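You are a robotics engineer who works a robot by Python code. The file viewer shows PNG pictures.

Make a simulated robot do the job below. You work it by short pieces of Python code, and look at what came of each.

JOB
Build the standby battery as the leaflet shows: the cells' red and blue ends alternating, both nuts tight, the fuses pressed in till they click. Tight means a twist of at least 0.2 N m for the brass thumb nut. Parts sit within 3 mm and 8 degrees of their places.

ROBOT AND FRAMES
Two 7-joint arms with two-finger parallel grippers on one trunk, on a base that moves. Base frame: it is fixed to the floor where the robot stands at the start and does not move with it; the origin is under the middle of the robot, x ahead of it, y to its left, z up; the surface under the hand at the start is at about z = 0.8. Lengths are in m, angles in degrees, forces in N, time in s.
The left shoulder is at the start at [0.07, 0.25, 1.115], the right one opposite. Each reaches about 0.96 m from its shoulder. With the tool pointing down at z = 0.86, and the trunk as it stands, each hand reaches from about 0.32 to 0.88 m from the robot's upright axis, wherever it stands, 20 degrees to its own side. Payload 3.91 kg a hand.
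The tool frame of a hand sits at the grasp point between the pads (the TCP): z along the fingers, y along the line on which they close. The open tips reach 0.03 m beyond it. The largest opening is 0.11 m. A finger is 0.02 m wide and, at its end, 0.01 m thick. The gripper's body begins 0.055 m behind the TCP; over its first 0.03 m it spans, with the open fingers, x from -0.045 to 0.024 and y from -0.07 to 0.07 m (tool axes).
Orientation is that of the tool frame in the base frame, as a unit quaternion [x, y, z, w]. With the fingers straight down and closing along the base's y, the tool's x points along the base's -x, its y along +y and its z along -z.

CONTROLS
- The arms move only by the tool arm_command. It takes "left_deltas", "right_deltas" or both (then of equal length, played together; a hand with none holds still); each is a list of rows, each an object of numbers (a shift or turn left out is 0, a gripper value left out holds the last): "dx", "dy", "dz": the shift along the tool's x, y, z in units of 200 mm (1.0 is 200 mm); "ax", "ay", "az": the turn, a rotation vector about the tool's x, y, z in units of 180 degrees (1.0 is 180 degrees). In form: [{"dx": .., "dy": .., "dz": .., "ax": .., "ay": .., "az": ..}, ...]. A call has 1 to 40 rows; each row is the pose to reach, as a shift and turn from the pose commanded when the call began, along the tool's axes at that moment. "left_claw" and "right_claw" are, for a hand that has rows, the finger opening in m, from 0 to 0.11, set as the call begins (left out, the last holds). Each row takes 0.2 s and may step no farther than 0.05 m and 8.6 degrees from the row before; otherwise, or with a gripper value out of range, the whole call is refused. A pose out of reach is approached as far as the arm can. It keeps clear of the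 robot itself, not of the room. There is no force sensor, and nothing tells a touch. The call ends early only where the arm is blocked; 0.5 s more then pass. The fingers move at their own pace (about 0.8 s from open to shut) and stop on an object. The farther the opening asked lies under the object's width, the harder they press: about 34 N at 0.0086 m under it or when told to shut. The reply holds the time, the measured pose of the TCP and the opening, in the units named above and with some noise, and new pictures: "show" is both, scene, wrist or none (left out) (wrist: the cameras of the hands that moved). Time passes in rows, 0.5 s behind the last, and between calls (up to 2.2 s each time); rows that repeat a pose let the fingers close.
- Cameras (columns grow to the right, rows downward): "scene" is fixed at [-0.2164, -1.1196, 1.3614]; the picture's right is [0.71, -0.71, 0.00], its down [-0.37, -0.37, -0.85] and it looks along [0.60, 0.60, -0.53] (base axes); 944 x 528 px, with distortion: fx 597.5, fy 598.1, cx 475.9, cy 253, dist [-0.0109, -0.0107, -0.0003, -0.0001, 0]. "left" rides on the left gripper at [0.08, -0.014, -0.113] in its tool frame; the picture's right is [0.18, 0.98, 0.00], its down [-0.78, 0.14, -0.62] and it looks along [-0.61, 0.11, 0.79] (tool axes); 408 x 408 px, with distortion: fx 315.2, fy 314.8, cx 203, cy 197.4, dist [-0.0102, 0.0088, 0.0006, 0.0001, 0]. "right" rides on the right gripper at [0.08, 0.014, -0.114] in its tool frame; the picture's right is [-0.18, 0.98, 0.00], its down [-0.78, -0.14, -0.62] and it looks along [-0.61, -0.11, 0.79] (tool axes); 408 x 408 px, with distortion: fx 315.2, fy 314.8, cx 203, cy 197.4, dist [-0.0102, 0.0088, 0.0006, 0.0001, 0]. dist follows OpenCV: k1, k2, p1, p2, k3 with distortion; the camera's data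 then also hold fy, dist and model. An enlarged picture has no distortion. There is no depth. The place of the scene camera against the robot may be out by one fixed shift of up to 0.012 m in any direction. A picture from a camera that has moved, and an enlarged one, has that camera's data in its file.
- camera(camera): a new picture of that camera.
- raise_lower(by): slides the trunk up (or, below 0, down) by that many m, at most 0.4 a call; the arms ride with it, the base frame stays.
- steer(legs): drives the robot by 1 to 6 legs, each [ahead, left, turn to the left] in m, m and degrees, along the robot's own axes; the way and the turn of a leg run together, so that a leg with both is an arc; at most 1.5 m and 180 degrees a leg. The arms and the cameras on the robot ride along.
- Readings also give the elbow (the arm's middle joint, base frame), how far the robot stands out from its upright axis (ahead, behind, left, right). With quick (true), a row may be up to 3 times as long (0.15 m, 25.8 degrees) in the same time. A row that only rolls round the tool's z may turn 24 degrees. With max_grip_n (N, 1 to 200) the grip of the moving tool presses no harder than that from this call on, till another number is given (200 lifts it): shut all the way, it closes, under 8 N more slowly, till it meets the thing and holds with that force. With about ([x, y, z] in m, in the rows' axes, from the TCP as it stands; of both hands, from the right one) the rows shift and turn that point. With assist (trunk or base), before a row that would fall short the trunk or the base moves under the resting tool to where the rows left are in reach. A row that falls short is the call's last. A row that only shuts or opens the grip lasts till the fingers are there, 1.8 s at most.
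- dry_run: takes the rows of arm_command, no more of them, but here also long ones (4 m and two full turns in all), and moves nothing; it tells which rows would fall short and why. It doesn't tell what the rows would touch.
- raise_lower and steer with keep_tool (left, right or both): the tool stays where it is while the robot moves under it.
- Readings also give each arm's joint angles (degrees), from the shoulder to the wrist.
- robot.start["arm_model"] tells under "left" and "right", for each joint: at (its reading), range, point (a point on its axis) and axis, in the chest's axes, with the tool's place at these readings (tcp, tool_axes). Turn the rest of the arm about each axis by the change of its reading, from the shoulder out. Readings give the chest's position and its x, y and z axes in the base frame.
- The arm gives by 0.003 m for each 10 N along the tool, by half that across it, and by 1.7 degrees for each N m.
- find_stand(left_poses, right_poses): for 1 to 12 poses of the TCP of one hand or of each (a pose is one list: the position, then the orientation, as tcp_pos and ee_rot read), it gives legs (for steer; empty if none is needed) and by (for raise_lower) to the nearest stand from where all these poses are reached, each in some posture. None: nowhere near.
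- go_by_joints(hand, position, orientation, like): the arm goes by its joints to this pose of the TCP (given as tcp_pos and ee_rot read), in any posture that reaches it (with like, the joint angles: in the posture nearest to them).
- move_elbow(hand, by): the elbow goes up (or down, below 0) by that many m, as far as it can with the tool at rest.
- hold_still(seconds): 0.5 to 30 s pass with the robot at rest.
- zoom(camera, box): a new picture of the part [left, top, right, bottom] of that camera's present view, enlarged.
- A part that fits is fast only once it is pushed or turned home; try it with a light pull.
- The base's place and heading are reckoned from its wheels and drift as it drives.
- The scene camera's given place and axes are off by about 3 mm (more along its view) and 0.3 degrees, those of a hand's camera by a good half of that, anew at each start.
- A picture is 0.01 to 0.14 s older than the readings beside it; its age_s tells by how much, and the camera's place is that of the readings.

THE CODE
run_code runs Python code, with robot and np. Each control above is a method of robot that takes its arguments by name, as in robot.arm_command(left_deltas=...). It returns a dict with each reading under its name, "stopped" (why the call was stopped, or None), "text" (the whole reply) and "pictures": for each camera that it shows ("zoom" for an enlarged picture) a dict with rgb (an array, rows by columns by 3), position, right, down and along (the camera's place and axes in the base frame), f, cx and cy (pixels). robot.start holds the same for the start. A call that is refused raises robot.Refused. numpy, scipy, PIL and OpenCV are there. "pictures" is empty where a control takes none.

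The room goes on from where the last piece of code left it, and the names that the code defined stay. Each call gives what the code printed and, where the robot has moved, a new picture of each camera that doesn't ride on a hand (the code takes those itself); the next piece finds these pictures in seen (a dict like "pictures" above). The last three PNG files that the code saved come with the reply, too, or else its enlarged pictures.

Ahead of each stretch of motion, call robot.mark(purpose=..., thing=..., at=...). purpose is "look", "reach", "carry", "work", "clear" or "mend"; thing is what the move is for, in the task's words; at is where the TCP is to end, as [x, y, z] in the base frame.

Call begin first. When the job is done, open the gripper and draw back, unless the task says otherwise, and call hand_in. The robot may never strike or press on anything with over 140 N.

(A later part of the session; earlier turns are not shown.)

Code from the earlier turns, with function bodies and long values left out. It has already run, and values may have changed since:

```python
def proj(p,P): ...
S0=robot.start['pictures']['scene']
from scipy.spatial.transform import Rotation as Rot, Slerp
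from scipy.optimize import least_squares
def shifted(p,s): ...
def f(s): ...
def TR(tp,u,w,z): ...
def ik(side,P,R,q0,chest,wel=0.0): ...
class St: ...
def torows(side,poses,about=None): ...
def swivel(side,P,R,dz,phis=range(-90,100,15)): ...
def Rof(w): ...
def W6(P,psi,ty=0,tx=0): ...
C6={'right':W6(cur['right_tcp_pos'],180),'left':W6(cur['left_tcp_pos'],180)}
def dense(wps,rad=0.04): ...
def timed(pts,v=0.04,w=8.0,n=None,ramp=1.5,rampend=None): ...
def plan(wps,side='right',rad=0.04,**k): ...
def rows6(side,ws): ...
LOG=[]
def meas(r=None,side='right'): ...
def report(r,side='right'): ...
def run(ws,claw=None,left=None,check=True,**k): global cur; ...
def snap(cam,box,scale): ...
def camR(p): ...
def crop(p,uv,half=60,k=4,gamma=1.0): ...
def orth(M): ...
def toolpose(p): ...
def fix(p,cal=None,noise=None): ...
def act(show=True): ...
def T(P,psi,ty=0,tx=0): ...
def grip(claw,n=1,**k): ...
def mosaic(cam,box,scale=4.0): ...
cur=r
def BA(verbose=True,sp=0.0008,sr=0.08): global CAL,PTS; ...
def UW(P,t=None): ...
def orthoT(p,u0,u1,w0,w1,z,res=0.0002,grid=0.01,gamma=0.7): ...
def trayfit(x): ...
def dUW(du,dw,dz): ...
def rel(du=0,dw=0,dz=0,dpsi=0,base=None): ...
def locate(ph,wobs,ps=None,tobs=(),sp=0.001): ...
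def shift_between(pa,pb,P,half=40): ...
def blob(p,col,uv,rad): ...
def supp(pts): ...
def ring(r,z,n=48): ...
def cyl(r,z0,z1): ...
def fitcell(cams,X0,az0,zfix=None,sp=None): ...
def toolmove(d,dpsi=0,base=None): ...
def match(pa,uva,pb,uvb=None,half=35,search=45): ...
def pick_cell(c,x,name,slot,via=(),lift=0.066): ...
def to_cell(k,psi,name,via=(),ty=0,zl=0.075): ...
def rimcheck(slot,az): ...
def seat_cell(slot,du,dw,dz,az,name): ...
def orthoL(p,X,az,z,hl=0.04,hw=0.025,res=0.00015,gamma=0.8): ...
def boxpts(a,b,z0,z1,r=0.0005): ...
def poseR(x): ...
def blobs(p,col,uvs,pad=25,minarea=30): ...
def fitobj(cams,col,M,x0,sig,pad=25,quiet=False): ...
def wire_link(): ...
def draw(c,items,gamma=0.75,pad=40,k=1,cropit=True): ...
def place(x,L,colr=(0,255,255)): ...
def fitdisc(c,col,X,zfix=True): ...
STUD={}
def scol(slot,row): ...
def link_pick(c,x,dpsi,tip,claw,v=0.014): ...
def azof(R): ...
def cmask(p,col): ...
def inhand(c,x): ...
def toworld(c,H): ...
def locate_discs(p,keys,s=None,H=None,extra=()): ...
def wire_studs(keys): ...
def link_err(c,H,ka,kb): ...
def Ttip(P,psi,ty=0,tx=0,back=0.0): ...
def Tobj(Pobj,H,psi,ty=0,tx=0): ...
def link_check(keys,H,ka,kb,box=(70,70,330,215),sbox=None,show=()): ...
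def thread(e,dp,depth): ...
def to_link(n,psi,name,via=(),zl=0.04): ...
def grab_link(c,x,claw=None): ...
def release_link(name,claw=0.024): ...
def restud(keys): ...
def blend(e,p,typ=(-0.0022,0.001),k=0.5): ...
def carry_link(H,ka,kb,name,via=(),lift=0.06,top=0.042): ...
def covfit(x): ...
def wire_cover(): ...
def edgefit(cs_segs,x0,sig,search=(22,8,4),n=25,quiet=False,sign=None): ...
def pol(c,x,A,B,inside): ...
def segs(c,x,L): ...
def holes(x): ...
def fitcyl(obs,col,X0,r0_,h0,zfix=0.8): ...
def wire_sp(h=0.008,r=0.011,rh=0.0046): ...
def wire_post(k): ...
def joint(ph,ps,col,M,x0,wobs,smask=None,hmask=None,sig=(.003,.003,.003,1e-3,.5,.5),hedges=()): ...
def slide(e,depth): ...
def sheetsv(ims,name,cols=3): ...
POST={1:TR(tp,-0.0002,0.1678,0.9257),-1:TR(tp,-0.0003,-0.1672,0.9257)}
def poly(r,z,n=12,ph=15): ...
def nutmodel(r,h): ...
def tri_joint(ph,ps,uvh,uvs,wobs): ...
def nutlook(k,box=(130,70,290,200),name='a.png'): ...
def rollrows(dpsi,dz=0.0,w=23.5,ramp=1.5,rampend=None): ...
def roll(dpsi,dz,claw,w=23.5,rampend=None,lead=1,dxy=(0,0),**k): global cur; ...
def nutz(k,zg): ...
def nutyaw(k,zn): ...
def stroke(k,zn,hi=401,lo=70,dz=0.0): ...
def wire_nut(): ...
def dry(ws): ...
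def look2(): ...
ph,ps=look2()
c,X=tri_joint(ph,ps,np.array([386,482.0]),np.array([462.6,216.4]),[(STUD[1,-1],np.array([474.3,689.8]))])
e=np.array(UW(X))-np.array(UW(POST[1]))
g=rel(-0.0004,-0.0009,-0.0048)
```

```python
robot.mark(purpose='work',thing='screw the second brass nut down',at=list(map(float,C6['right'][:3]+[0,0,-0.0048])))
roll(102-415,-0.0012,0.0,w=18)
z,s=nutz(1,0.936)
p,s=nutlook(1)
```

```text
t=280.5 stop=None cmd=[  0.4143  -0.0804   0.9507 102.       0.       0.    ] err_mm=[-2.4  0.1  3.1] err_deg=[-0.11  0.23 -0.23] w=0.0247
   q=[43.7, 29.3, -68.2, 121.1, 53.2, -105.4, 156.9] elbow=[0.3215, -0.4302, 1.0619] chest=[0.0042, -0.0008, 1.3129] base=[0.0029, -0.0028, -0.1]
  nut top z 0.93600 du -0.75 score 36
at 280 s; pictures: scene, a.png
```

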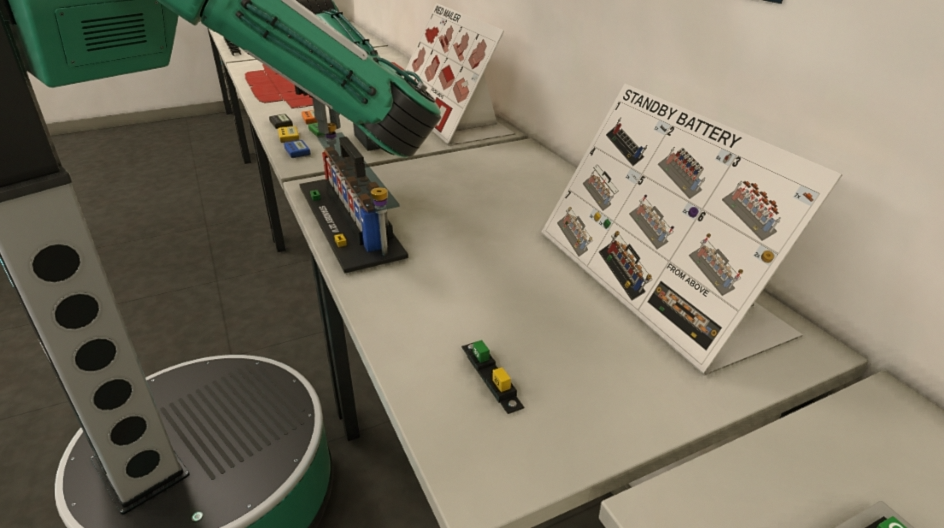

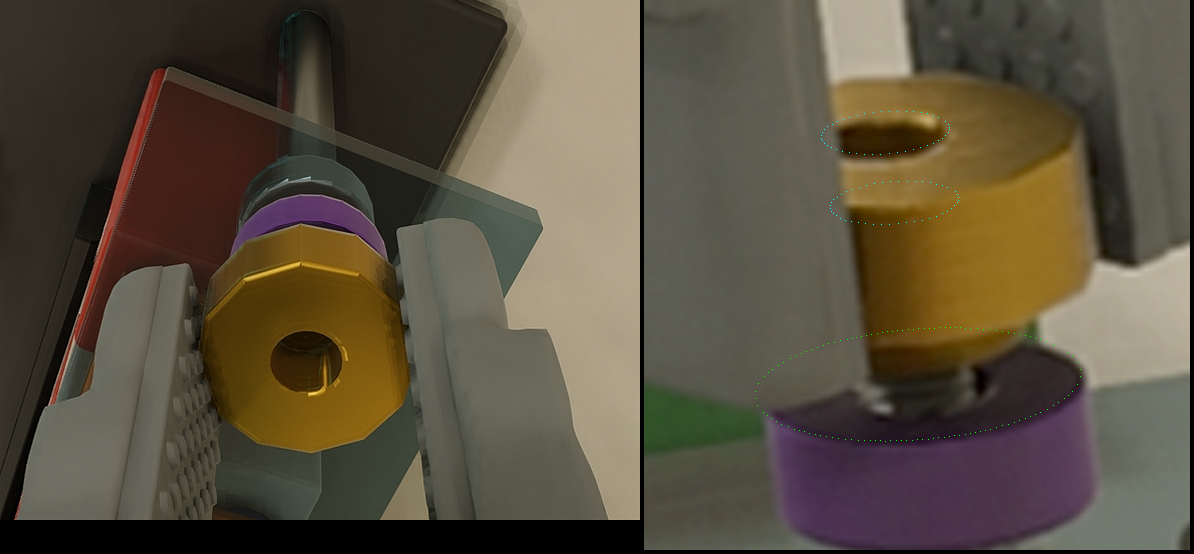

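```python
am=robot.start['arm_model']['right']
print(am)
for l in LOG[-45:]: print(l[0],np.round(l[2],3),l[5])
```

```text
{'at': [14.86, 111.2, -0.95, 106.32, 113.92, -97.57, 14.97], 'range': [[-66.0, 170.0], [-23.0, 147.0], [-147.0, 147.0], [2.0, 144.0], [-164.0, 164.0], [-115.0, 115.0], [-172.0, 172.0]], 'point': [[0.0664, -0.1721, 0.0009], [0.0664, -0.2477, 0.0011], [0.0551, -0.3595, 0.0432], [0.0482, -0.6204, 0.1464], [0.1652, -0.608, 0.1707], [0.4059, -0.5435, 0.2049], [0.4062, -0.5436, 0.1499]], 'axis': [[0.0, -1.0, 0.0021], [-0.9657, -0.0005, -0.2597], [-0.0939, -0.9316, 0.3512], [-0.226, 0.3635, 0.9038], [0.9569, 0.2564, 0.1361], [0.2582, -0.9661, 0.0044], [0.0054, -0.0031, -1.0]], 'slides': [False, False, False, False, False, False, False], 'tcp': [0.407, -0.544, 0.0149], 'tool_axes': [[-1.0, 0.0001, -0.0054], [0.0001, 1.0, -0.0031], [0.0054, -0.0031, -1.0]]}
168.3 [  0.304  -0.348   0.92  250.002   0.      0.   ] [49.5, 81.3, -90.5, 137.2, 54.2, -68.2, -7.3]
168.9 [  0.304  -0.348   0.921 250.002   0.      0.   ] [49.5, 81.5, -90.4, 137.1, 54.5, -68.1, -7.1]
173.2 [  0.696  -0.247   0.891 157.548   0.      0.   ] [62.0, 31.3, -75.4, 67.8, 68.0, -80.3, 57.8]
174.5 [  0.693  -0.244   0.842 157.365   0.      0.   ] [58.7, 29.2, -75.7, 63.4, 66.2, -76.3, 56.2]
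175.1 [  0.693  -0.244   0.842 157.365   0.      0.   ] [58.8, 29.0, -75.7, 63.1, 66.3, -76.2, 56.0]
179.6 [  0.358  -0.242   0.971 250.428   0.      0.   ] [59.5, 62.0, -86.7, 137.5, 62.9, -84.8, 5.8]
181.0 [  0.358  -0.241   0.958 250.228   0.      0.   ] [58.2, 61.5, -87.5, 136.3, 61.0, -83.7, 5.7]
182.0 [  0.358  -0.241   0.943 250.228   0.      0.   ] [56.9, 61.1, -88.0, 135.2, 59.3, -82.7, 5.5]
182.8 [  0.358  -0.241   0.946 250.228   0.      0.   ] [56.8, 60.9, -88.1, 135.1, 59.1, -82.6, 5.6]
185.6 [  0.492  -0.111   0.865 205.      0.      0.   ] [54.5, 33.0, -84.6, 103.7, 57.7, -83.2, 46.2]
187.0 [  0.492  -0.111   0.826 195.      0.      0.   ] [51.0, 31.9, -84.9, 99.7, 54.7, -80.4, 54.6]
187.5 [  0.492  -0.111   0.826 195.      0.      0.   ] [51.1, 31.9, -84.9, 99.7, 54.7, -80.4, 54.6]
189.6 [  0.414  -0.083   0.956 195.      0.      0.   ] [55.6, 32.5, -81.1, 121.6, 60.1, -95.9, 70.4]
191.4 [  0.413  -0.083   0.937 195.      0.      0.   ] [55.1, 32.6, -83.0, 120.2, 58.5, -93.7, 69.8]
192.0 [  0.413  -0.083   0.938 195.      0.      0.   ] [55.2, 32.7, -82.9, 120.2, 58.7, -93.8, 69.8]
198.0 [  0.226  -0.837   0.865 200.      0.      0.   ] [48.9, 96.5, -105.3, 69.6, 122.7, -41.3, -62.9]
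199.2 [  0.227  -0.839   0.829 200.      0.      0.   ] [47.0, 91.4, -108.5, 64.3, 129.5, -38.3, -67.2]
200.0 [  0.227  -0.839   0.829 200.      0.      0.   ] [47.0, 91.4, -108.5, 64.0, 129.7, -38.6, -67.4]
203.5 [  0.302  -0.398   0.959 200.      0.      0.   ] [43.7, 91.9, -79.1, 138.4, 63.0, -66.3, 32.1]
205.2 [  0.303  -0.398   0.939 200.      0.      0.   ] [42.2, 89.7, -80.1, 136.2, 60.8, -65.2, 32.8]
205.8 [  0.303  -0.398   0.939 200.      0.      0.   ] [41.9, 89.9, -80.3, 136.4, 59.8, -64.5, 33.2]
209.0 [  0.466  -0.46    0.869 283.892   0.      0.   ] [50.8, 73.1, -82.0, 103.4, 71.2, -64.5, -70.1]
210.4 [  0.466  -0.462   0.83  282.39    0.      0.   ] [47.8, 70.4, -82.8, 99.5, 68.9, -60.7, -68.7]
212.1 [  0.466  -0.462   0.83  282.39    0.      0.   ] [47.7, 70.4, -82.8, 99.5, 68.9, -60.4, -68.8]
215.8 [  0.3    -0.399   0.957 385.      0.      0.   ] [46.1, 92.3, -81.9, 138.1, 62.8, -65.6, -153.1]
216.8 [  0.301  -0.397   0.95  385.      0.      0.   ] [45.6, 91.3, -82.2, 137.6, 61.9, -65.6, -152.4]
221.1 [ 0.301 -0.397  0.948 70.     0.     0.   ] [36.7, 91.3, -73.6, 137.5, 61.5, -65.3, 162.9]
225.1 [  0.301  -0.397   0.95  400.      0.      0.   ] [27.6, 91.4, -64.4, 137.5, 62.0, -65.1, -167.5]
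229.5 [ 0.301 -0.397  0.949 70.     0.     0.   ] [22.7, 91.2, -59.9, 137.4, 61.4, -65.3, 163.3]
233.6 [  0.301  -0.397   0.949 392.646   0.      0.   ] [16.6, 91.0, -53.8, 137.6, 61.1, -65.3, -159.2]
238.0 [ 0.301 -0.397  0.947 70.     0.     0.   ] [14.5, 91.1, -51.8, 137.4, 61.4, -64.8, 163.2]
241.8 [  0.301  -0.397   0.947 377.117   0.      0.   ] [10.4, 90.9, -47.7, 137.4, 61.2, -65.1, -143.8]
246.0 [ 0.301 -0.397  0.946 70.     0.     0.   ] [9.6, 91.1, -47.1, 137.2, 61.2, -64.8, 163.5]
250.1 [  0.301  -0.397   0.946 393.941   0.      0.   ] [6.3, 91.1, -44.2, 137.3, 60.7, -64.2, -160.5]
255.7 [ 0.301 -0.397  0.945 70.     0.     0.   ] [6.4, 90.9, -44.1, 137.2, 60.9, -64.8, 163.4]
257.4 [  0.301  -0.397   0.945 110.27    0.      0.   ] [5.9, 91.2, -44.1, 137.1, 60.6, -63.9, 123.1]
259.2 [ 0.301 -0.397  0.945 98.27   0.     0.   ] [6.0, 90.9, -44.0, 137.2, 60.6, -64.4, 134.5]
260.0 [ 0.301 -0.397  0.945 98.27   0.     0.   ] [6.0, 90.8, -44.0, 137.2, 60.6, -64.5, 135.4]
264.6 [  0.178  -0.877   0.869 239.64    0.      0.   ] [39.2, 96.0, -103.7, 61.4, 139.0, -41.5, -118.3]
265.9 [  0.177  -0.879   0.83  238.942   0.      0.   ] [37.2, 90.6, -107.3, 55.9, 147.2, -39.4, -122.9]
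267.6 [  0.177  -0.879   0.83  238.942   0.      0.   ] [37.1, 90.7, -107.2, 56.2, 147.4, -38.9, -122.7]
274.1 [  0.414  -0.082   0.958 415.      0.      0.   ] [58.2, 33.0, -83.1, 122.1, 61.5, -94.4, -148.5]
275.2 [  0.415  -0.08    0.957 415.      0.      0.   ] [58.3, 32.4, -83.2, 121.6, 61.5, -94.5, -148.4]
276.1 [  0.414  -0.08    0.952 415.      0.      0.   ] [58.0, 32.5, -83.4, 121.5, 61.1, -94.3, -148.4]
280.5 [  0.414  -0.08    0.951 102.      0.      0.   ] [43.7, 29.3, -68.2, 121.1, 53.2, -105.4, 156.9]
at 280 s; pictures: none, as the robot has not moved
```

```python
def FK(q,chest):
    R=np.eye(3);t=np.zeros(3);pts=[]
    for a0,pt,ax,qq in zip(am['at'],am['point'],am['axis'],q):
        pt=np.array(pt);pts.append(R@pt+t+chest)
        Rj=Rot.from_rotvec(np.array(ax)/np.linalg.norm(ax)*np.radians(qq-a0)).as_matrix()
        t=R@(pt-Rj@pt)+t;R=R@Rj
    return R@np.array(am['tcp'])+t+chest,R@np.array(am['tool_axes']).T,np.array(pts)
ch=np.array(cur['chest position']);q=np.array(cur['right_joint angles'])
P,R,pts=FK(q,ch);print(P,azof(R),R[:,2],pts[3],cur['right_elbow'],cur['right_tcp_pos'])
def IK(c6,chest,q1,q0):
    Rt=Rof(c6)
    def f(y):
        P,R,_=FK(np.r_[q1,y],chest);return np.r_[(P-c6[:3])*1000,np.degrees(Rot.from_matrix(R@Rt.T).as_rotvec())*3]
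    r=least_squares(f,q0[1:]);return np.r_[q1,r.x],r.cost
for dz in(0,0.1,0.15,0.18):
    q0=q.copy();print('trunk',dz)
    for q1 in(60,45,30,20,10,0,-10):
        c6=C6['right'].copy();c6[3]=260;q0[6]=0
        qq,cost=IK(c6,ch+[0,0,dz],q1,q0);q0=qq.copy();print('  ',np.round(qq,0),'%.2f'%cost,np.round(FK(qq,ch+[0,0,dz])[2][3],3))
```

```text
[ 0.4102 -0.0791  0.9572] 101.87433256793713 [ 0.0039 -0.0039 -1.    ] [ 0.324  -0.4285  1.0616] [0.3215, -0.4302, 1.0619] [0.4119, -0.0803, 0.9538]
trunk 0
   [ 60.  33. -87. 120.  62. -91.   6.] 0.00 [ 0.372 -0.449  1.143]
   [  45.   30.  -70.  120.   54. -103.   -1.] 0.00 [ 0.327 -0.433  1.069]
   [  30.   23.  -53.  120.   42. -115.  -13.] 0.00 [ 0.269 -0.389  0.996]
   [  20.   14.  -41.  120.   29. -123.  -26.] 0.00 [ 0.22  -0.333  0.952]
   [  10.   -0.  -29.  120.    6. -129.  -48.] 0.00 [ 0.159 -0.238  0.924]
   [   0.  -27.  -12.  120.  -32. -122.  -85.] 0.00 [ 0.091 -0.063  0.96 ]
   [ -10.  -57.    0.  123.  -56.  -94. -107.] 201.43 [0.053 0.085 1.094]
trunk 0.1
   [  60.   31. -100.  111.   56.  -77.    6.] 0.00 [ 0.376 -0.437  1.235]
   [ 45.  31. -82. 111.  49. -88.  -2.] 0.00 [ 0.323 -0.439  1.168]
   [ 30.  27. -65. 111.  39. -98. -13.] 0.00 [ 0.261 -0.416  1.104]
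   [  20.   22.  -52.  111.   30. -105.  -22.] 0.00 [ 0.212 -0.382  1.064]
   [  10.   12.  -39.  111.   17. -110.  -36.] 0.00 [ 0.156 -0.321  1.03 ]
   [   0.   -5.  -23.  111.   -4. -113.  -58.] 0.00 [ 0.09  -0.21   1.016]
   [-10. -39.   0. 113. -38. -95. -94.] 66.70 [0.037 0.001 1.103]
trunk 0.15
   [  60.   28. -107.  105.   54.  -70.    7.] 0.00 [ 0.381 -0.422  1.28 ]
   [ 45.  30. -88. 105.  47. -81.  -2.] 0.00 [ 0.324 -0.432  1.214]
   [ 30.  27. -69. 105.  38. -90. -13.] 0.00 [ 0.259 -0.417  1.154]
   [ 20.  23. -56. 105.  30. -97. -22.] 0.00 [ 0.21  -0.389  1.116]
   [  10.   15.  -43.  105.   18. -102.  -34.] 0.00 [ 0.154 -0.338  1.083]
   [   0.    0.  -26.  105.    0. -105.  -53.] 0.00 [ 0.09  -0.242  1.064]
   [-10. -33.   0. 107. -32. -92. -89.] 43.45 [ 0.033 -0.031  1.13 ]
trunk 0.18
   [  60.   27. -110.  101.   54.  -65.    8.] 0.00 [ 0.385 -0.411  1.306]
   [ 45.  29. -91. 101.  46. -76.  -2.] 0.00 [ 0.325 -0.426  1.241]
   [ 30.  27. -72. 101.  37. -86. -13.] 0.00 [ 0.259 -0.415  1.182]
   [ 20.  23. -59. 101.  29. -92. -22.] 0.00 [ 0.21  -0.389  1.146]
   [ 10.  15. -45. 101.  18. -97. -34.] 0.00 [ 0.153 -0.342  1.114]
   [   0.    2.  -28.  101.    2. -100.  -52.] 0.00 [ 0.09  -0.253  1.094]
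   [-10. -30.   0. 103. -30. -89. -86.] 42.90 [ 0.031 -0.048  1.15 ]
at 280 s; pictures: none, as the robot has not moved
```

```python
robot.mark(purpose='work',thing='screw the second brass nut down (trunk up so that the elbow clears the battery)',at=list(map(float,C6['right'][:3])))
grip(0.042)
r=robot.raise_lower(by=0.15,keep_tool='right');cur=r;print(r['text']);report(r)
act()
p,s=nutlook(1)
```

```text
t=281.2 stop=None cmd=[  0.4143  -0.0804   0.9507 102.       0.       0.    ] err_mm=[-1.7  0.8  2.1] err_deg=[-0.2   0.31 -0.23] w=0.0426
   q=[43.6, 29.3, -68.2, 120.9, 53.1, -105.4, 156.9] elbow=[0.3242, -0.4298, 1.0586] chest=[0.0045, -0.0003, 1.3129] base=[0.0029, -0.0028, -0.1]
time_s: 284.1
left_tcp_pos: [0.5469, 0.1831, 1.4342]
left_ee_rot: [0.0, 1.0, -0.001, -0.001]
left_width: 0.1101
left_joint angles: [104.6, 41.7, -84.1, 104.5, -75.4, 102.2, -115.0]
left_elbow: [0.3729, 0.4987, 1.5429]
right_tcp_pos: [0.4135, -0.0805, 0.9528]
right_ee_rot: [0.631, 0.776, -0.003, 0.0]
right_width: 0.0426
right_joint angles: [35.2, 28.9, -75.8, 106.1, 41.0, -88.2, 149.9]
right_elbow: [0.2816, -0.4269, 1.1731]
trunk travel left (down, up): [-0.898, 0.042]
robot x, y, heading: [0.0029, -0.0028, -0.1]
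stands out: [0.599, 0.29, 0.575, 0.5]
chest position: [0.0044, 0.0001, 1.4629]
chest axes: [[1.0, 0.0, -0.0035], [0.0, 1.0, -0.0004], [0.0035, 0.0004, 1.0]]
t=284.1 stop=None cmd=[  0.4143  -0.0804   0.9507 102.       0.       0.    ] err_mm=[-0.8 -0.1  2.1] err_deg=[-0.27  0.22 -0.23] w=0.0426
   q=[35.2, 28.9, -75.8, 106.1, 41.0, -88.2, 149.9] elbow=[0.2816, -0.4269, 1.1731] chest=[0.0044, 0.0001, 1.4629] base=[0.0029, -0.0028, -0.1]
  actual [ 0.4129 -0.0801  0.9523] off_mm [-1.4  0.3  1.5] off_deg [-0.27  0.3  -0.28]
at 284 s; pictures: scene, a.png
```

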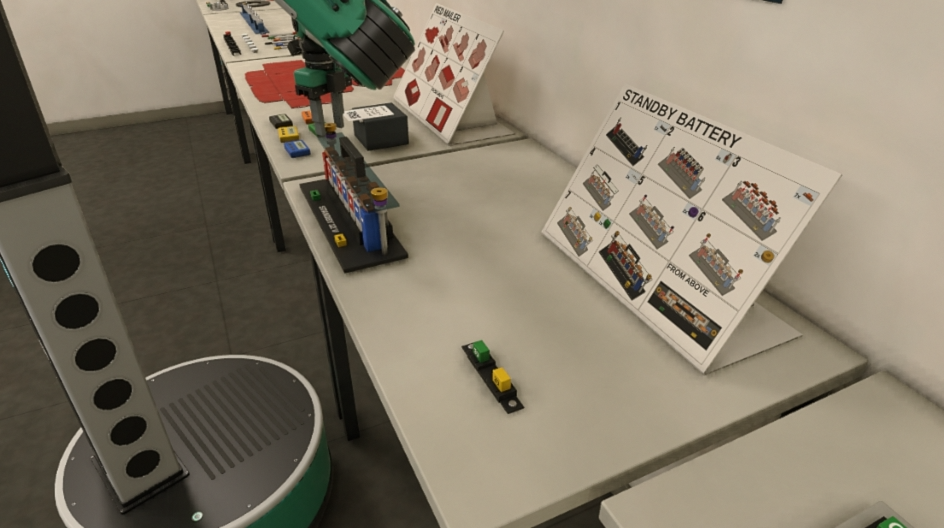

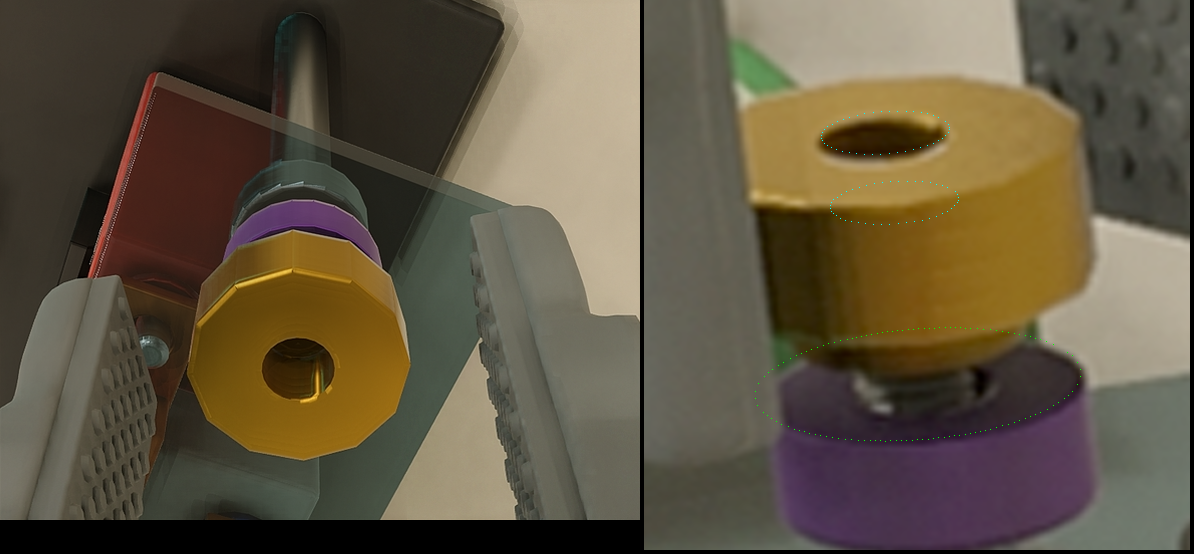

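```python
def roll(dpsi,dz,claw,w=23.5,rampend=None,lead=1,dxy=(0,0),**k):
    global cur
    b=C6['right'];rr=timed(np.linspace(b,b+[dxy[0],dxy[1],dz,dpsi,0,0],50),w=w,ramp=1.5,rampend=rampend)
    ws=np.vstack([[b]*lead,rr]) if lead else rr
    rows=rows6('right',ws)
    for r_,w_ in zip(rows,ws): r_['ax']=r_['ay']=0.0;r_['az']=float(-(w_[3]-b[3])/180)
    t=robot.dry_run(right_deltas=rows)['text']
    assert 'every row is in reach' in t,t
    r=robot.arm_command(right_deltas=rows,right_claw=claw,**k);cur=r;C6['right']=ws[-1].copy();report(r)
    if r['stopped']: print(r['text']);raise RuntimeError('stopped')
def qsum(): return cur['right_joint angles'][6]+C6['right'][3]
def back(zn,lead=1,margin=156):
    a,p=nutyaw(1,zn);ps=C6['right'][3];hi=qsum()+margin
    tgt=ps+a+30*np.floor((hi-ps-a)/30)
    roll(tgt-ps,0,0.036,lead=lead);a,p=nutyaw(1,zn);return a
def down(zn,deg=None,**k):
    ps=C6['right'][3];lo=qsum()-166 if deg is None else ps-deg
    roll(lo-ps,(lo-ps)/360*0.00125,0.0,**k)
    z2,s=nutz(1,zn-0.001);print('  sank %.2f mm for %.0f deg (pitch gives %.2f)'%((zn-z2)*1000,ps-lo,(ps-lo)/360*1.25));return z2
zn,_=nutz(1,0.936)
robot.mark(purpose='work',thing='screw the second brass nut down',at=list(map(float,C6['right'][:3]+[0,0,-0.004])))
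a=back(zn,lead=0)
p,s=nutlook(1)
```

```text
nut top z 0.93600 du -0.50 score 77
  nut in hand [ 0.9 -0.8 25. ] yaw vs hand 8.5 res 0.57
t=287.2 stop=None cmd=[  0.4143  -0.0804   0.9507 380.5326   0.       0.    ] err_mm=[-0.3  0.8  1.2] err_deg=[-0.02  0.11  0.2 ] w=0.0359
   q=[76.6, 21.2, -127.0, 106.4, 61.5, -55.6, -102.3] elbow=[0.4367, -0.3808, 1.3635] chest=[0.0059, 0.0013, 1.4609] base=[0.0029, -0.0028, -0.1]
  nut in hand [-0.6  0.5 24.7] yaw vs hand -1.0 res 0.62
at 287 s; pictures: scene, a.png
```

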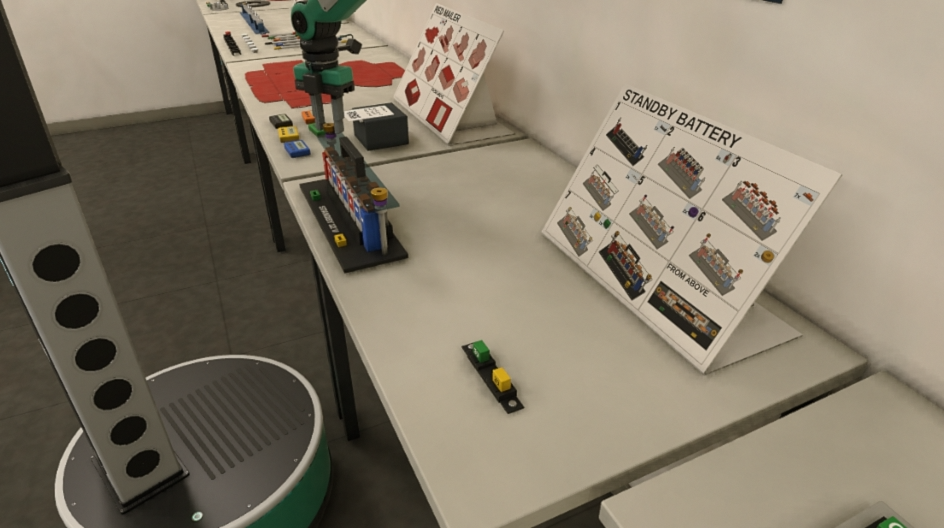

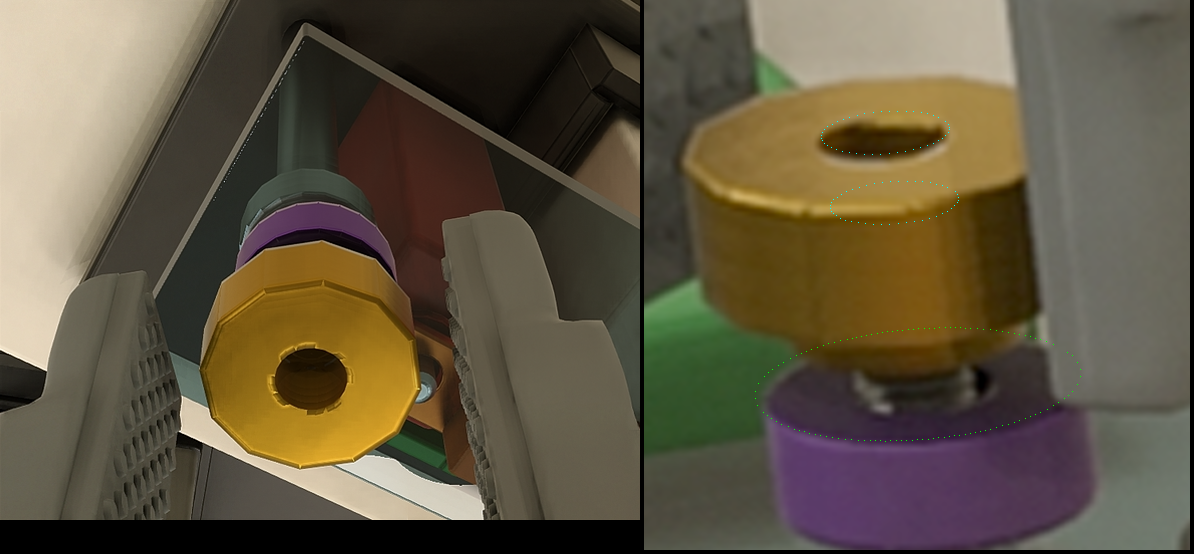

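```python
zn=down(zn,deg=380.5-108)
p,s=nutlook(1)
```

```text
t=291.0 stop=None cmd=[  0.4143  -0.0804   0.9498 108.0326   0.       0.    ] err_mm=[-1.9  1.6  2.6] err_deg=[0.18 0.44 0.36] w=0.0244
   q=[30.9, 27.8, -70.4, 106.0, 38.5, -90.7, 140.1] elbow=[0.2622, -0.4203, 1.1542] chest=[0.0035, 0.0009, 1.4627] base=[0.0029, -0.0028, -0.1]
  nut top z 0.93500 du -1.00 score 17
  sank 1.00 mm for 272 deg (pitch gives 0.95)
at 291 s; pictures: scene, a.png
```

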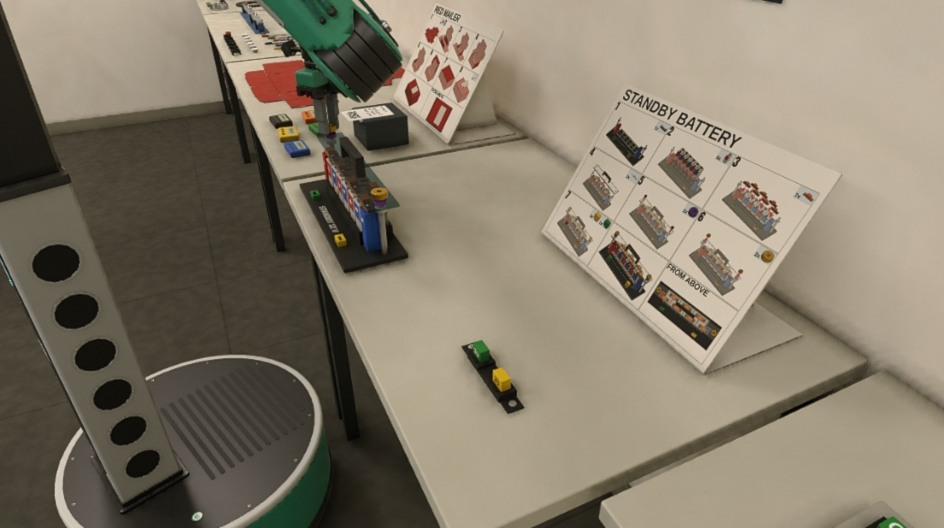

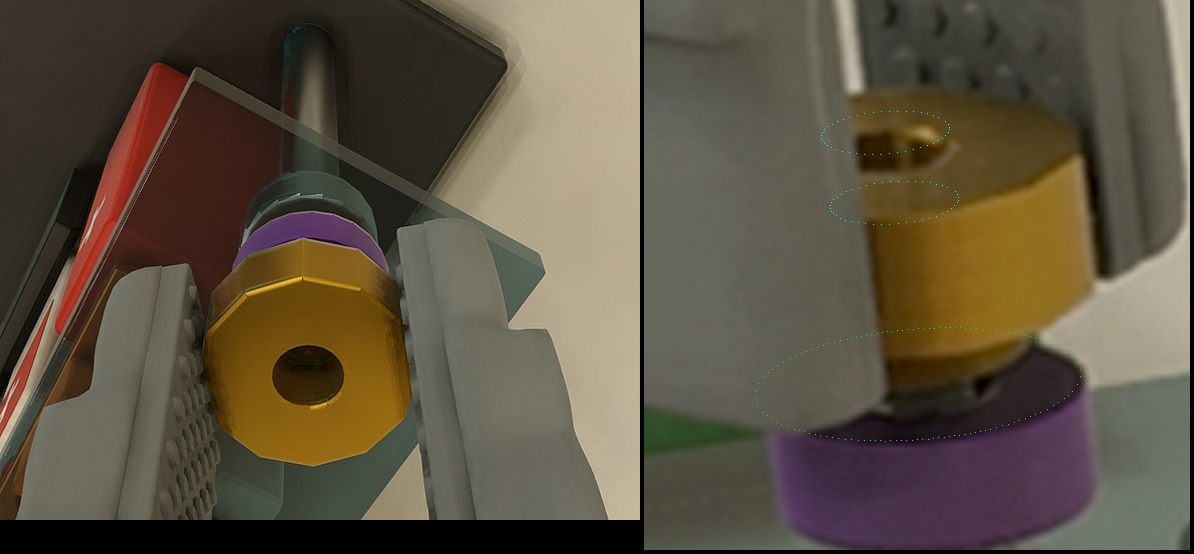

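```python
def back(zn,hi,lead=1):
    a,p=nutyaw(1,zn);ps=C6['right'][3]
    tgt=ps+a+30*np.floor((hi-ps-a)/30)
    roll(tgt-ps,0,0.036,lead=lead);a,p=nutyaw(1,zn);z,_=nutz(1,zn);return z
zn=back(zn,442)
zn=down(zn,deg=C6['right'][3]-95)
p,s=nutlook(1)
```

```text
nut in hand [-1.   0.2 26.2] yaw vs hand 8.2 res 0.37
t=294.9 stop=None cmd=[  0.4143  -0.0804   0.9498 416.2807   0.       0.    ] err_mm=[-1.3  1.2  2. ] err_deg=[-0.05  0.1   0.03] w=0.0356
   q=[76.1, 21.0, -126.9, 106.0, 61.3, -55.8, -137.9] elbow=[0.436, -0.3779, 1.3627] chest=[0.0056, -0.0, 1.4634] base=[0.0029, -0.0028, -0.1]
  nut in hand [ 0.1 -0.4 24. ] yaw vs hand -0.8 res 0.48
  nut top z 0.93510 du -0.25 score 71
t=299.5 stop=None cmd=[ 0.4143 -0.0804  0.9487 95.      0.      0.    ] err_mm=[-2.2  0.7  2.4] err_deg=[-0.25  0.23 -0.22] w=0.0244
   q=[21.5, 23.8, -58.7, 106.0, 30.7, -96.3, 145.3] elbow=[0.2209, -0.3959, 1.1188] chest=[0.005, 0.0018, 1.4613] base=[0.0029, -0.0028, -0.1]
  nut top z 0.93710 du 1.00 score 6
  sank -2.00 mm for 321 deg (pitch gives 1.12)
at 299 s; pictures: scene, a.png
```

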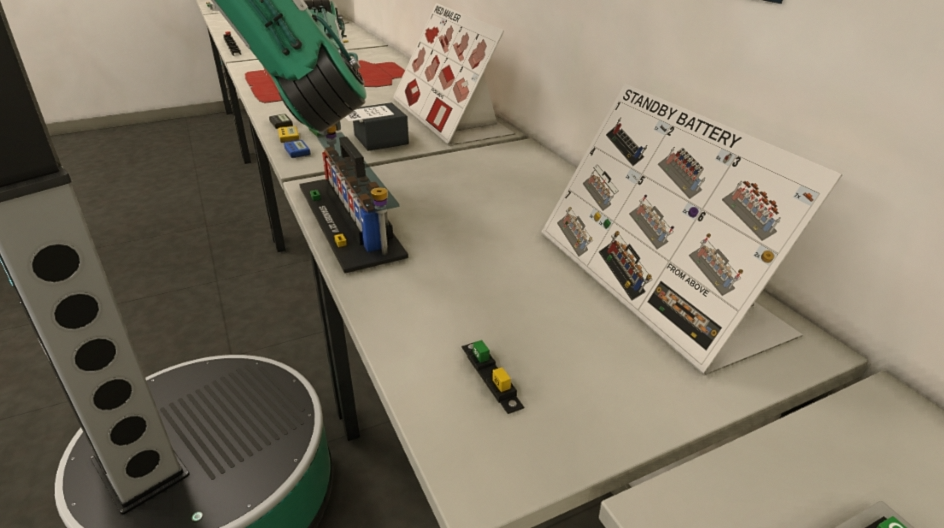

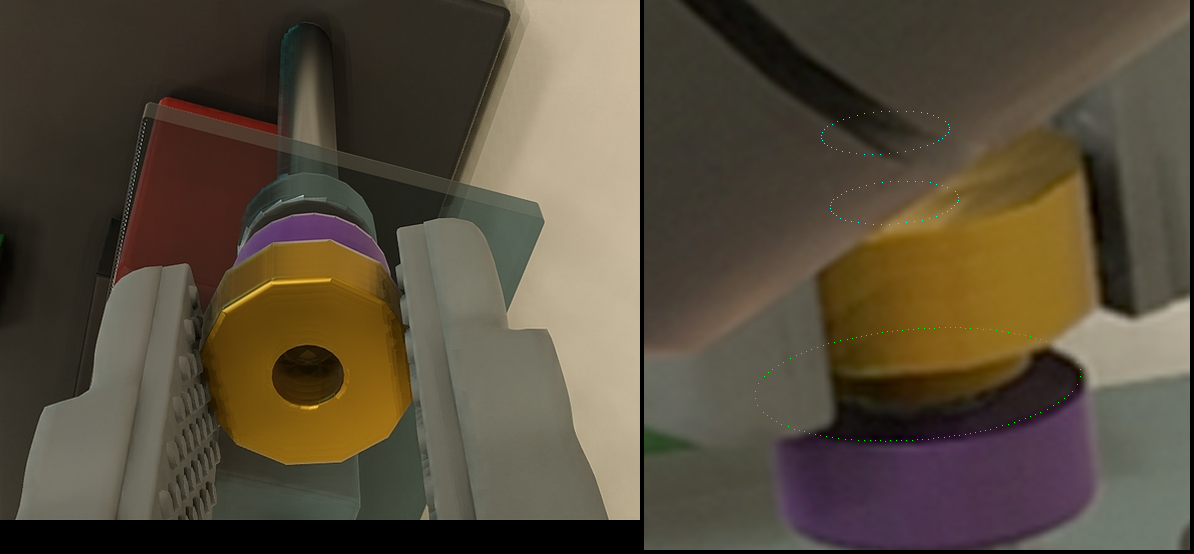

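```python
zn=back(0.934,442)
p,s=nutlook(1)
```

```text
nut in hand [-0.6  0.1 25.5] yaw vs hand -7.2 res 0.72
t=303.7 stop=None cmd=[  0.4143  -0.0804   0.9487 417.8359   0.       0.    ] err_mm=[-1.8  0.2  2.9] err_deg=[-0.2  -0.11 -0.09] w=0.0356
   q=[76.1, 21.0, -127.1, 106.0, 60.9, -55.7, -138.9] elbow=[0.4365, -0.376, 1.3603] chest=[0.0057, 0.0002, 1.463] base=[0.0029, -0.0028, -0.1]
  nut in hand [ 0.6  0.1 25.1] yaw vs hand 0.8 res 0.55
  nut top z 0.93395 du -0.25 score 72
at 304 s; pictures: scene, a.png
```

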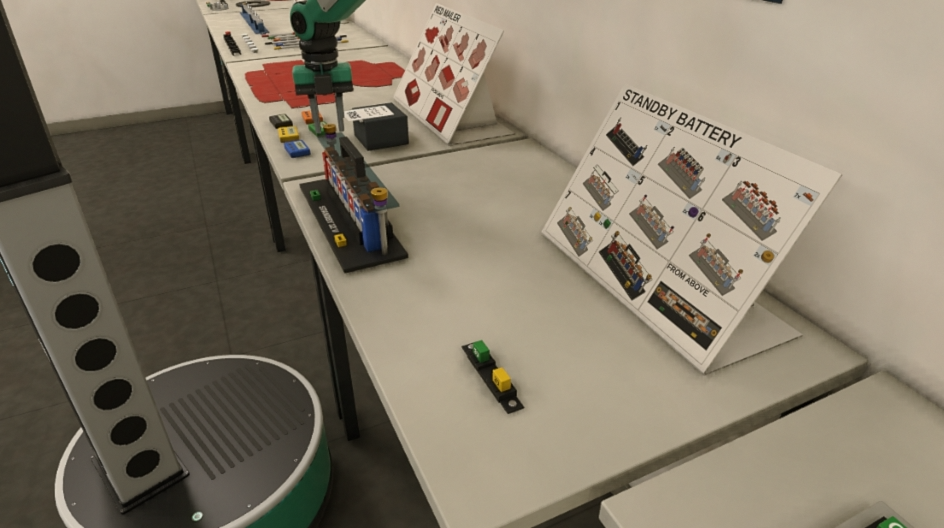

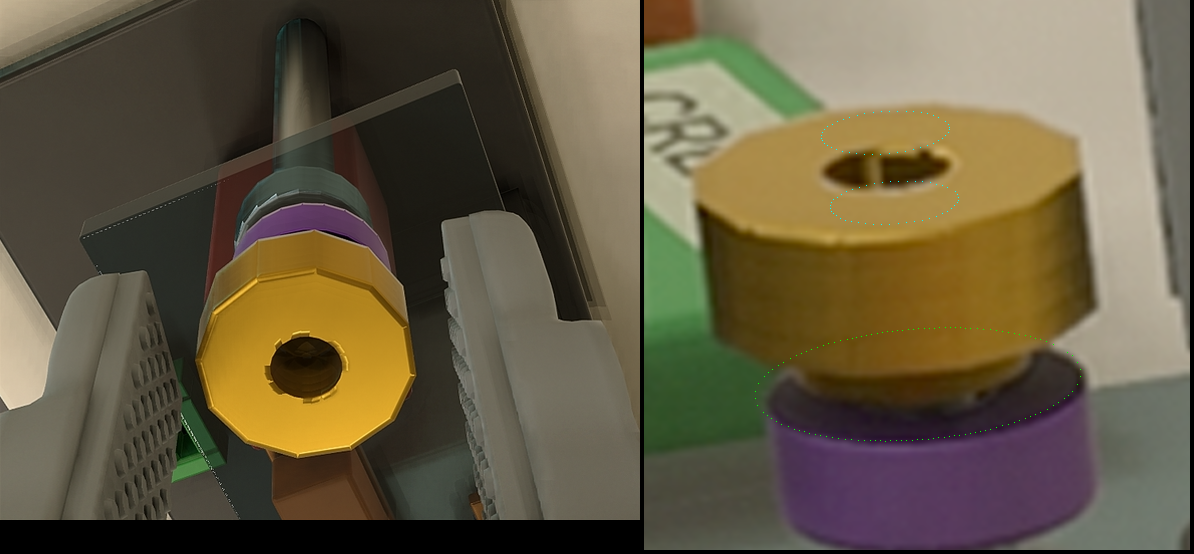

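```python
_=down(zn,deg=C6['right'][3]-98)
zn=back(0.9328,442)
p,s=nutlook(1)
```

```text
t=307.9 stop=None cmd=[ 0.4143 -0.0804  0.9476 98.      0.      0.    ] err_mm=[-2.2  0.6  3.3] err_deg=[-0.03  0.48  0.03] w=0.0247
   q=[22.4, 24.2, -59.8, 105.7, 31.7, -95.6, 143.0] elbow=[0.2181, -0.3976, 1.1225] chest=[0.0036, 0.0007, 1.4633] base=[0.0029, -0.0028, -0.1]
  nut top z 0.93275 du -0.50 score 5
  sank 1.20 mm for 320 deg (pitch gives 1.11)
  nut in hand [-0.6  0.2 26.5] yaw vs hand 8.3 res 0.42
t=311.9 stop=None cmd=[  0.4143  -0.0804   0.9476 436.2624   0.       0.    ] err_mm=[-1.8  1.   3. ] err_deg=[-0.02 -0.16  0.34] w=0.0356
   q=[78.7, 19.0, -130.7, 106.1, 61.8, -52.5, -155.6] elbow=[0.444, -0.3655, 1.3765] chest=[0.0056, 0.0007, 1.463] base=[0.0029, -0.0028, -0.1]
  nut in hand [-0.2 -0.5 25.4] yaw vs hand 0.0 res 0.59
  nut top z 0.93290 du -0.50 score 72
at 312 s; pictures: scene, a.png
```

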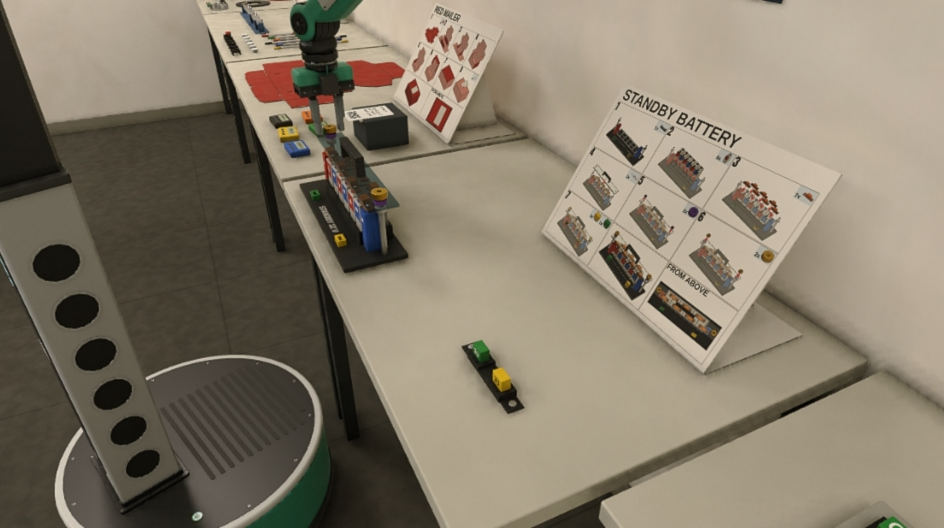

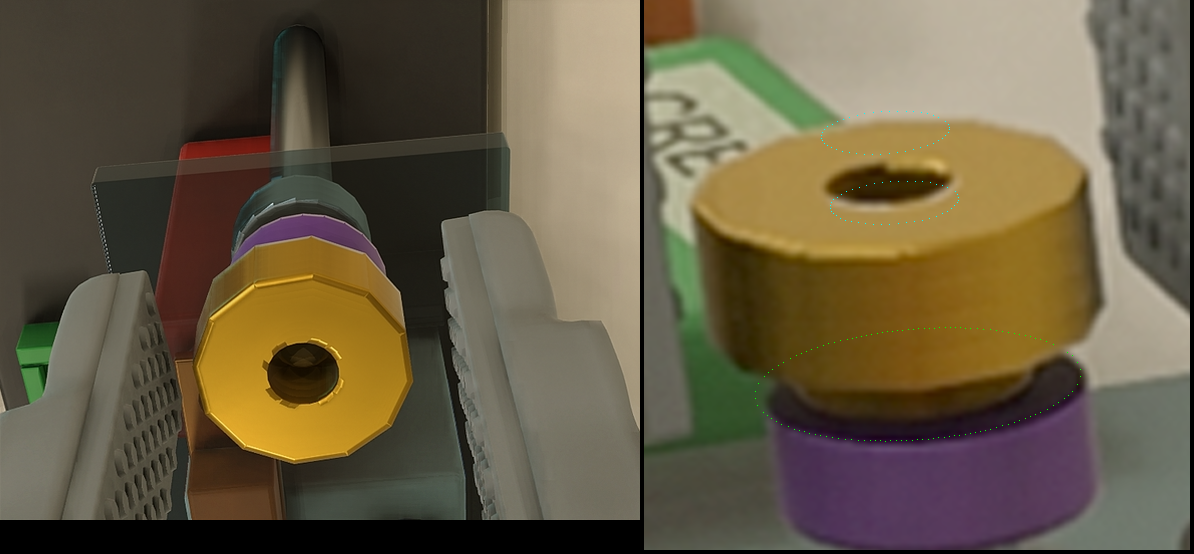

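```python
roll(-230,-0.0007,0.0,w=20,rampend=3)
z,s=nutz(1,0.9322)
for i in range(3): act()
p,s=nutlook(1)
```

```text
t=315.8 stop=None cmd=[  0.4143  -0.0804   0.9469 206.2624   0.       0.    ] err_mm=[-1.7  0.2  2.2] err_deg=[-0.06 -0.25 -0.02] w=0.0258
   q=[42.4, 30.1, -85.1, 106.0, 44.7, -82.8, 50.8] elbow=[0.3098, -0.4335, 1.2013] chest=[0.006, 0.0009, 1.4625] base=[0.003, -0.0028, -0.1]
  nut top z 0.93215 du -0.25 score 64
  actual [ 0.413  -0.0788  0.9501] off_mm [-1.3  1.6  3.3] off_deg [-0.02 -0.32 -0.18]
  actual [ 0.413  -0.0788  0.9501] off_mm [-1.3  1.6  3.3] off_deg [-0.02 -0.32 -0.18]
  actual [ 0.413  -0.0788  0.9501] off_mm [-1.3  1.6  3.3] off_deg [-0.02 -0.32 -0.18]
at 316 s; pictures: scene, a.png
```

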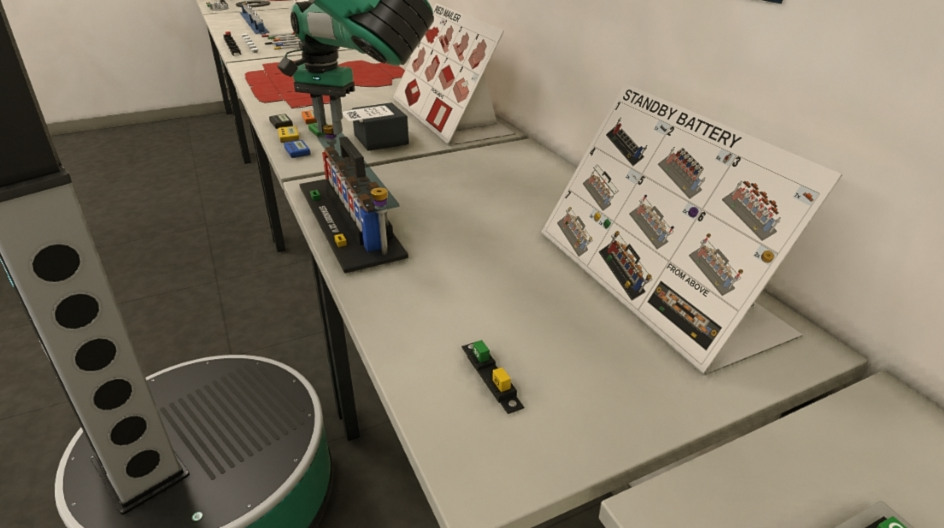

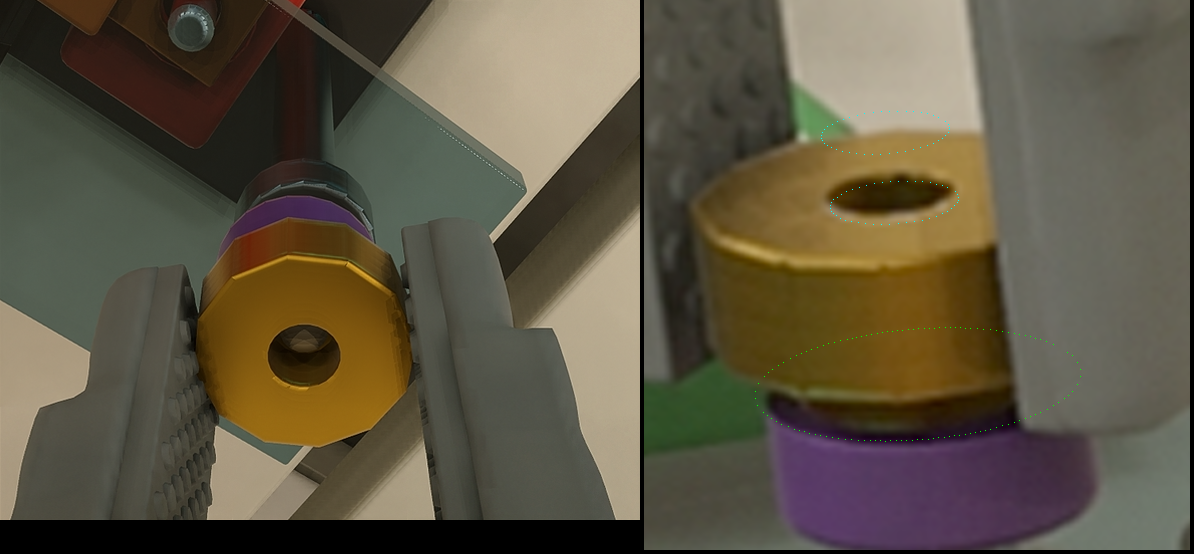

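```python
robot.mark(purpose='work',thing='tighten the second brass nut',at=list(map(float,C6['right'][:3])))
a,p0=nutyaw(1,0.9322)
roll(-24,0,0.0,w=4,lead=2,max_grip_n=32)
act()
a,p1=nutyaw(1,0.9322)
z,s=nutz(1,0.9322)
p,s=nutlook(1)
```

```text
nut in hand [ 2.2  0.2 25.6] yaw vs hand 12.8 res 0.56
t=318.0 stop=None cmd=[  0.4143  -0.0804   0.9469 182.2624   0.       0.    ] err_mm=[-1.5 -0.2  2. ] err_deg=[-0.35  0.11  0.6 ] w=0.0243
   q=[38.7, 29.5, -80.4, 105.7, 42.8, -85.6, 71.4] elbow=[0.2949, -0.4298, 1.1881] chest=[0.0061, 0.0005, 1.4627] base=[0.0029, -0.0028, -0.1]
  actual [ 0.4129 -0.0796  0.9502] off_mm [-1.4  0.9  3.3] off_deg [-0.3  -0.    0.54]
  nut in hand [ 1.9  0.2 25.9] yaw vs hand -8.2 res 0.36
  nut top z 0.92920 du -1.50 score 12
at 318 s; pictures: scene, a.png
```

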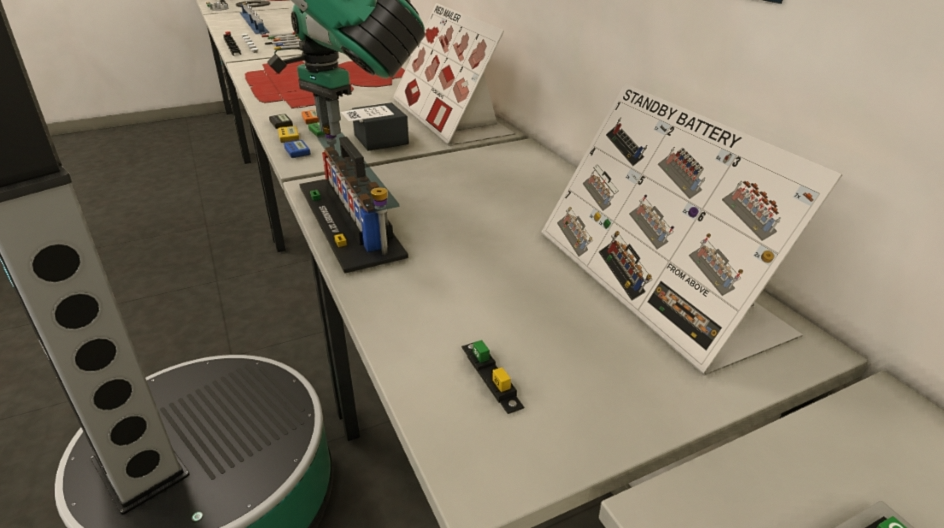

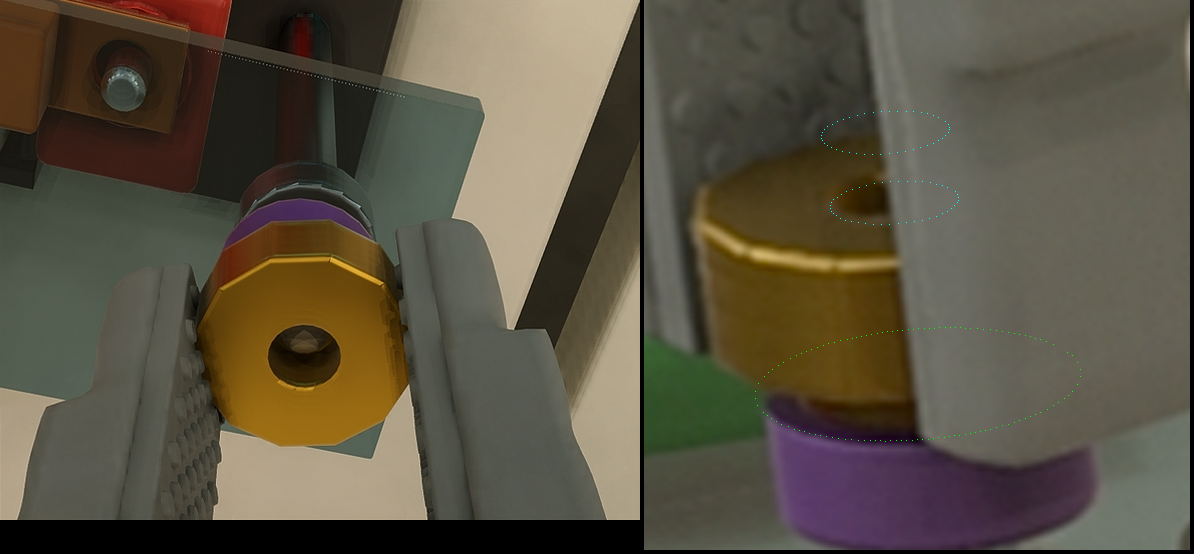

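```python
roll(-9,0,0.0,w=3,lead=0)
act()
a,p2=nutyaw(1,0.9322)
p,s=nutlook(1)
```

```text
t=319.4 stop=None cmd=[  0.4143  -0.0804   0.9469 173.2624   0.       0.    ] err_mm=[-1.5 -0.3  1.9] err_deg=[-0.34  0.02  0.44] w=0.0243
   q=[36.8, 29.2, -78.1, 105.8, 41.5, -86.8, 79.3] elbow=[0.2874, -0.4272, 1.1791] chest=[0.0066, 0.0002, 1.4624] base=[0.0029, -0.0028, -0.1]
  actual [ 0.4127 -0.0793  0.9501] off_mm [-1.6  1.1  3.2] off_deg [-0.23 -0.13  0.33]
  nut in hand [ 2.1  0.1 25.8] yaw vs hand -6.3 res 0.31
at 319 s; pictures: scene, a.png
```

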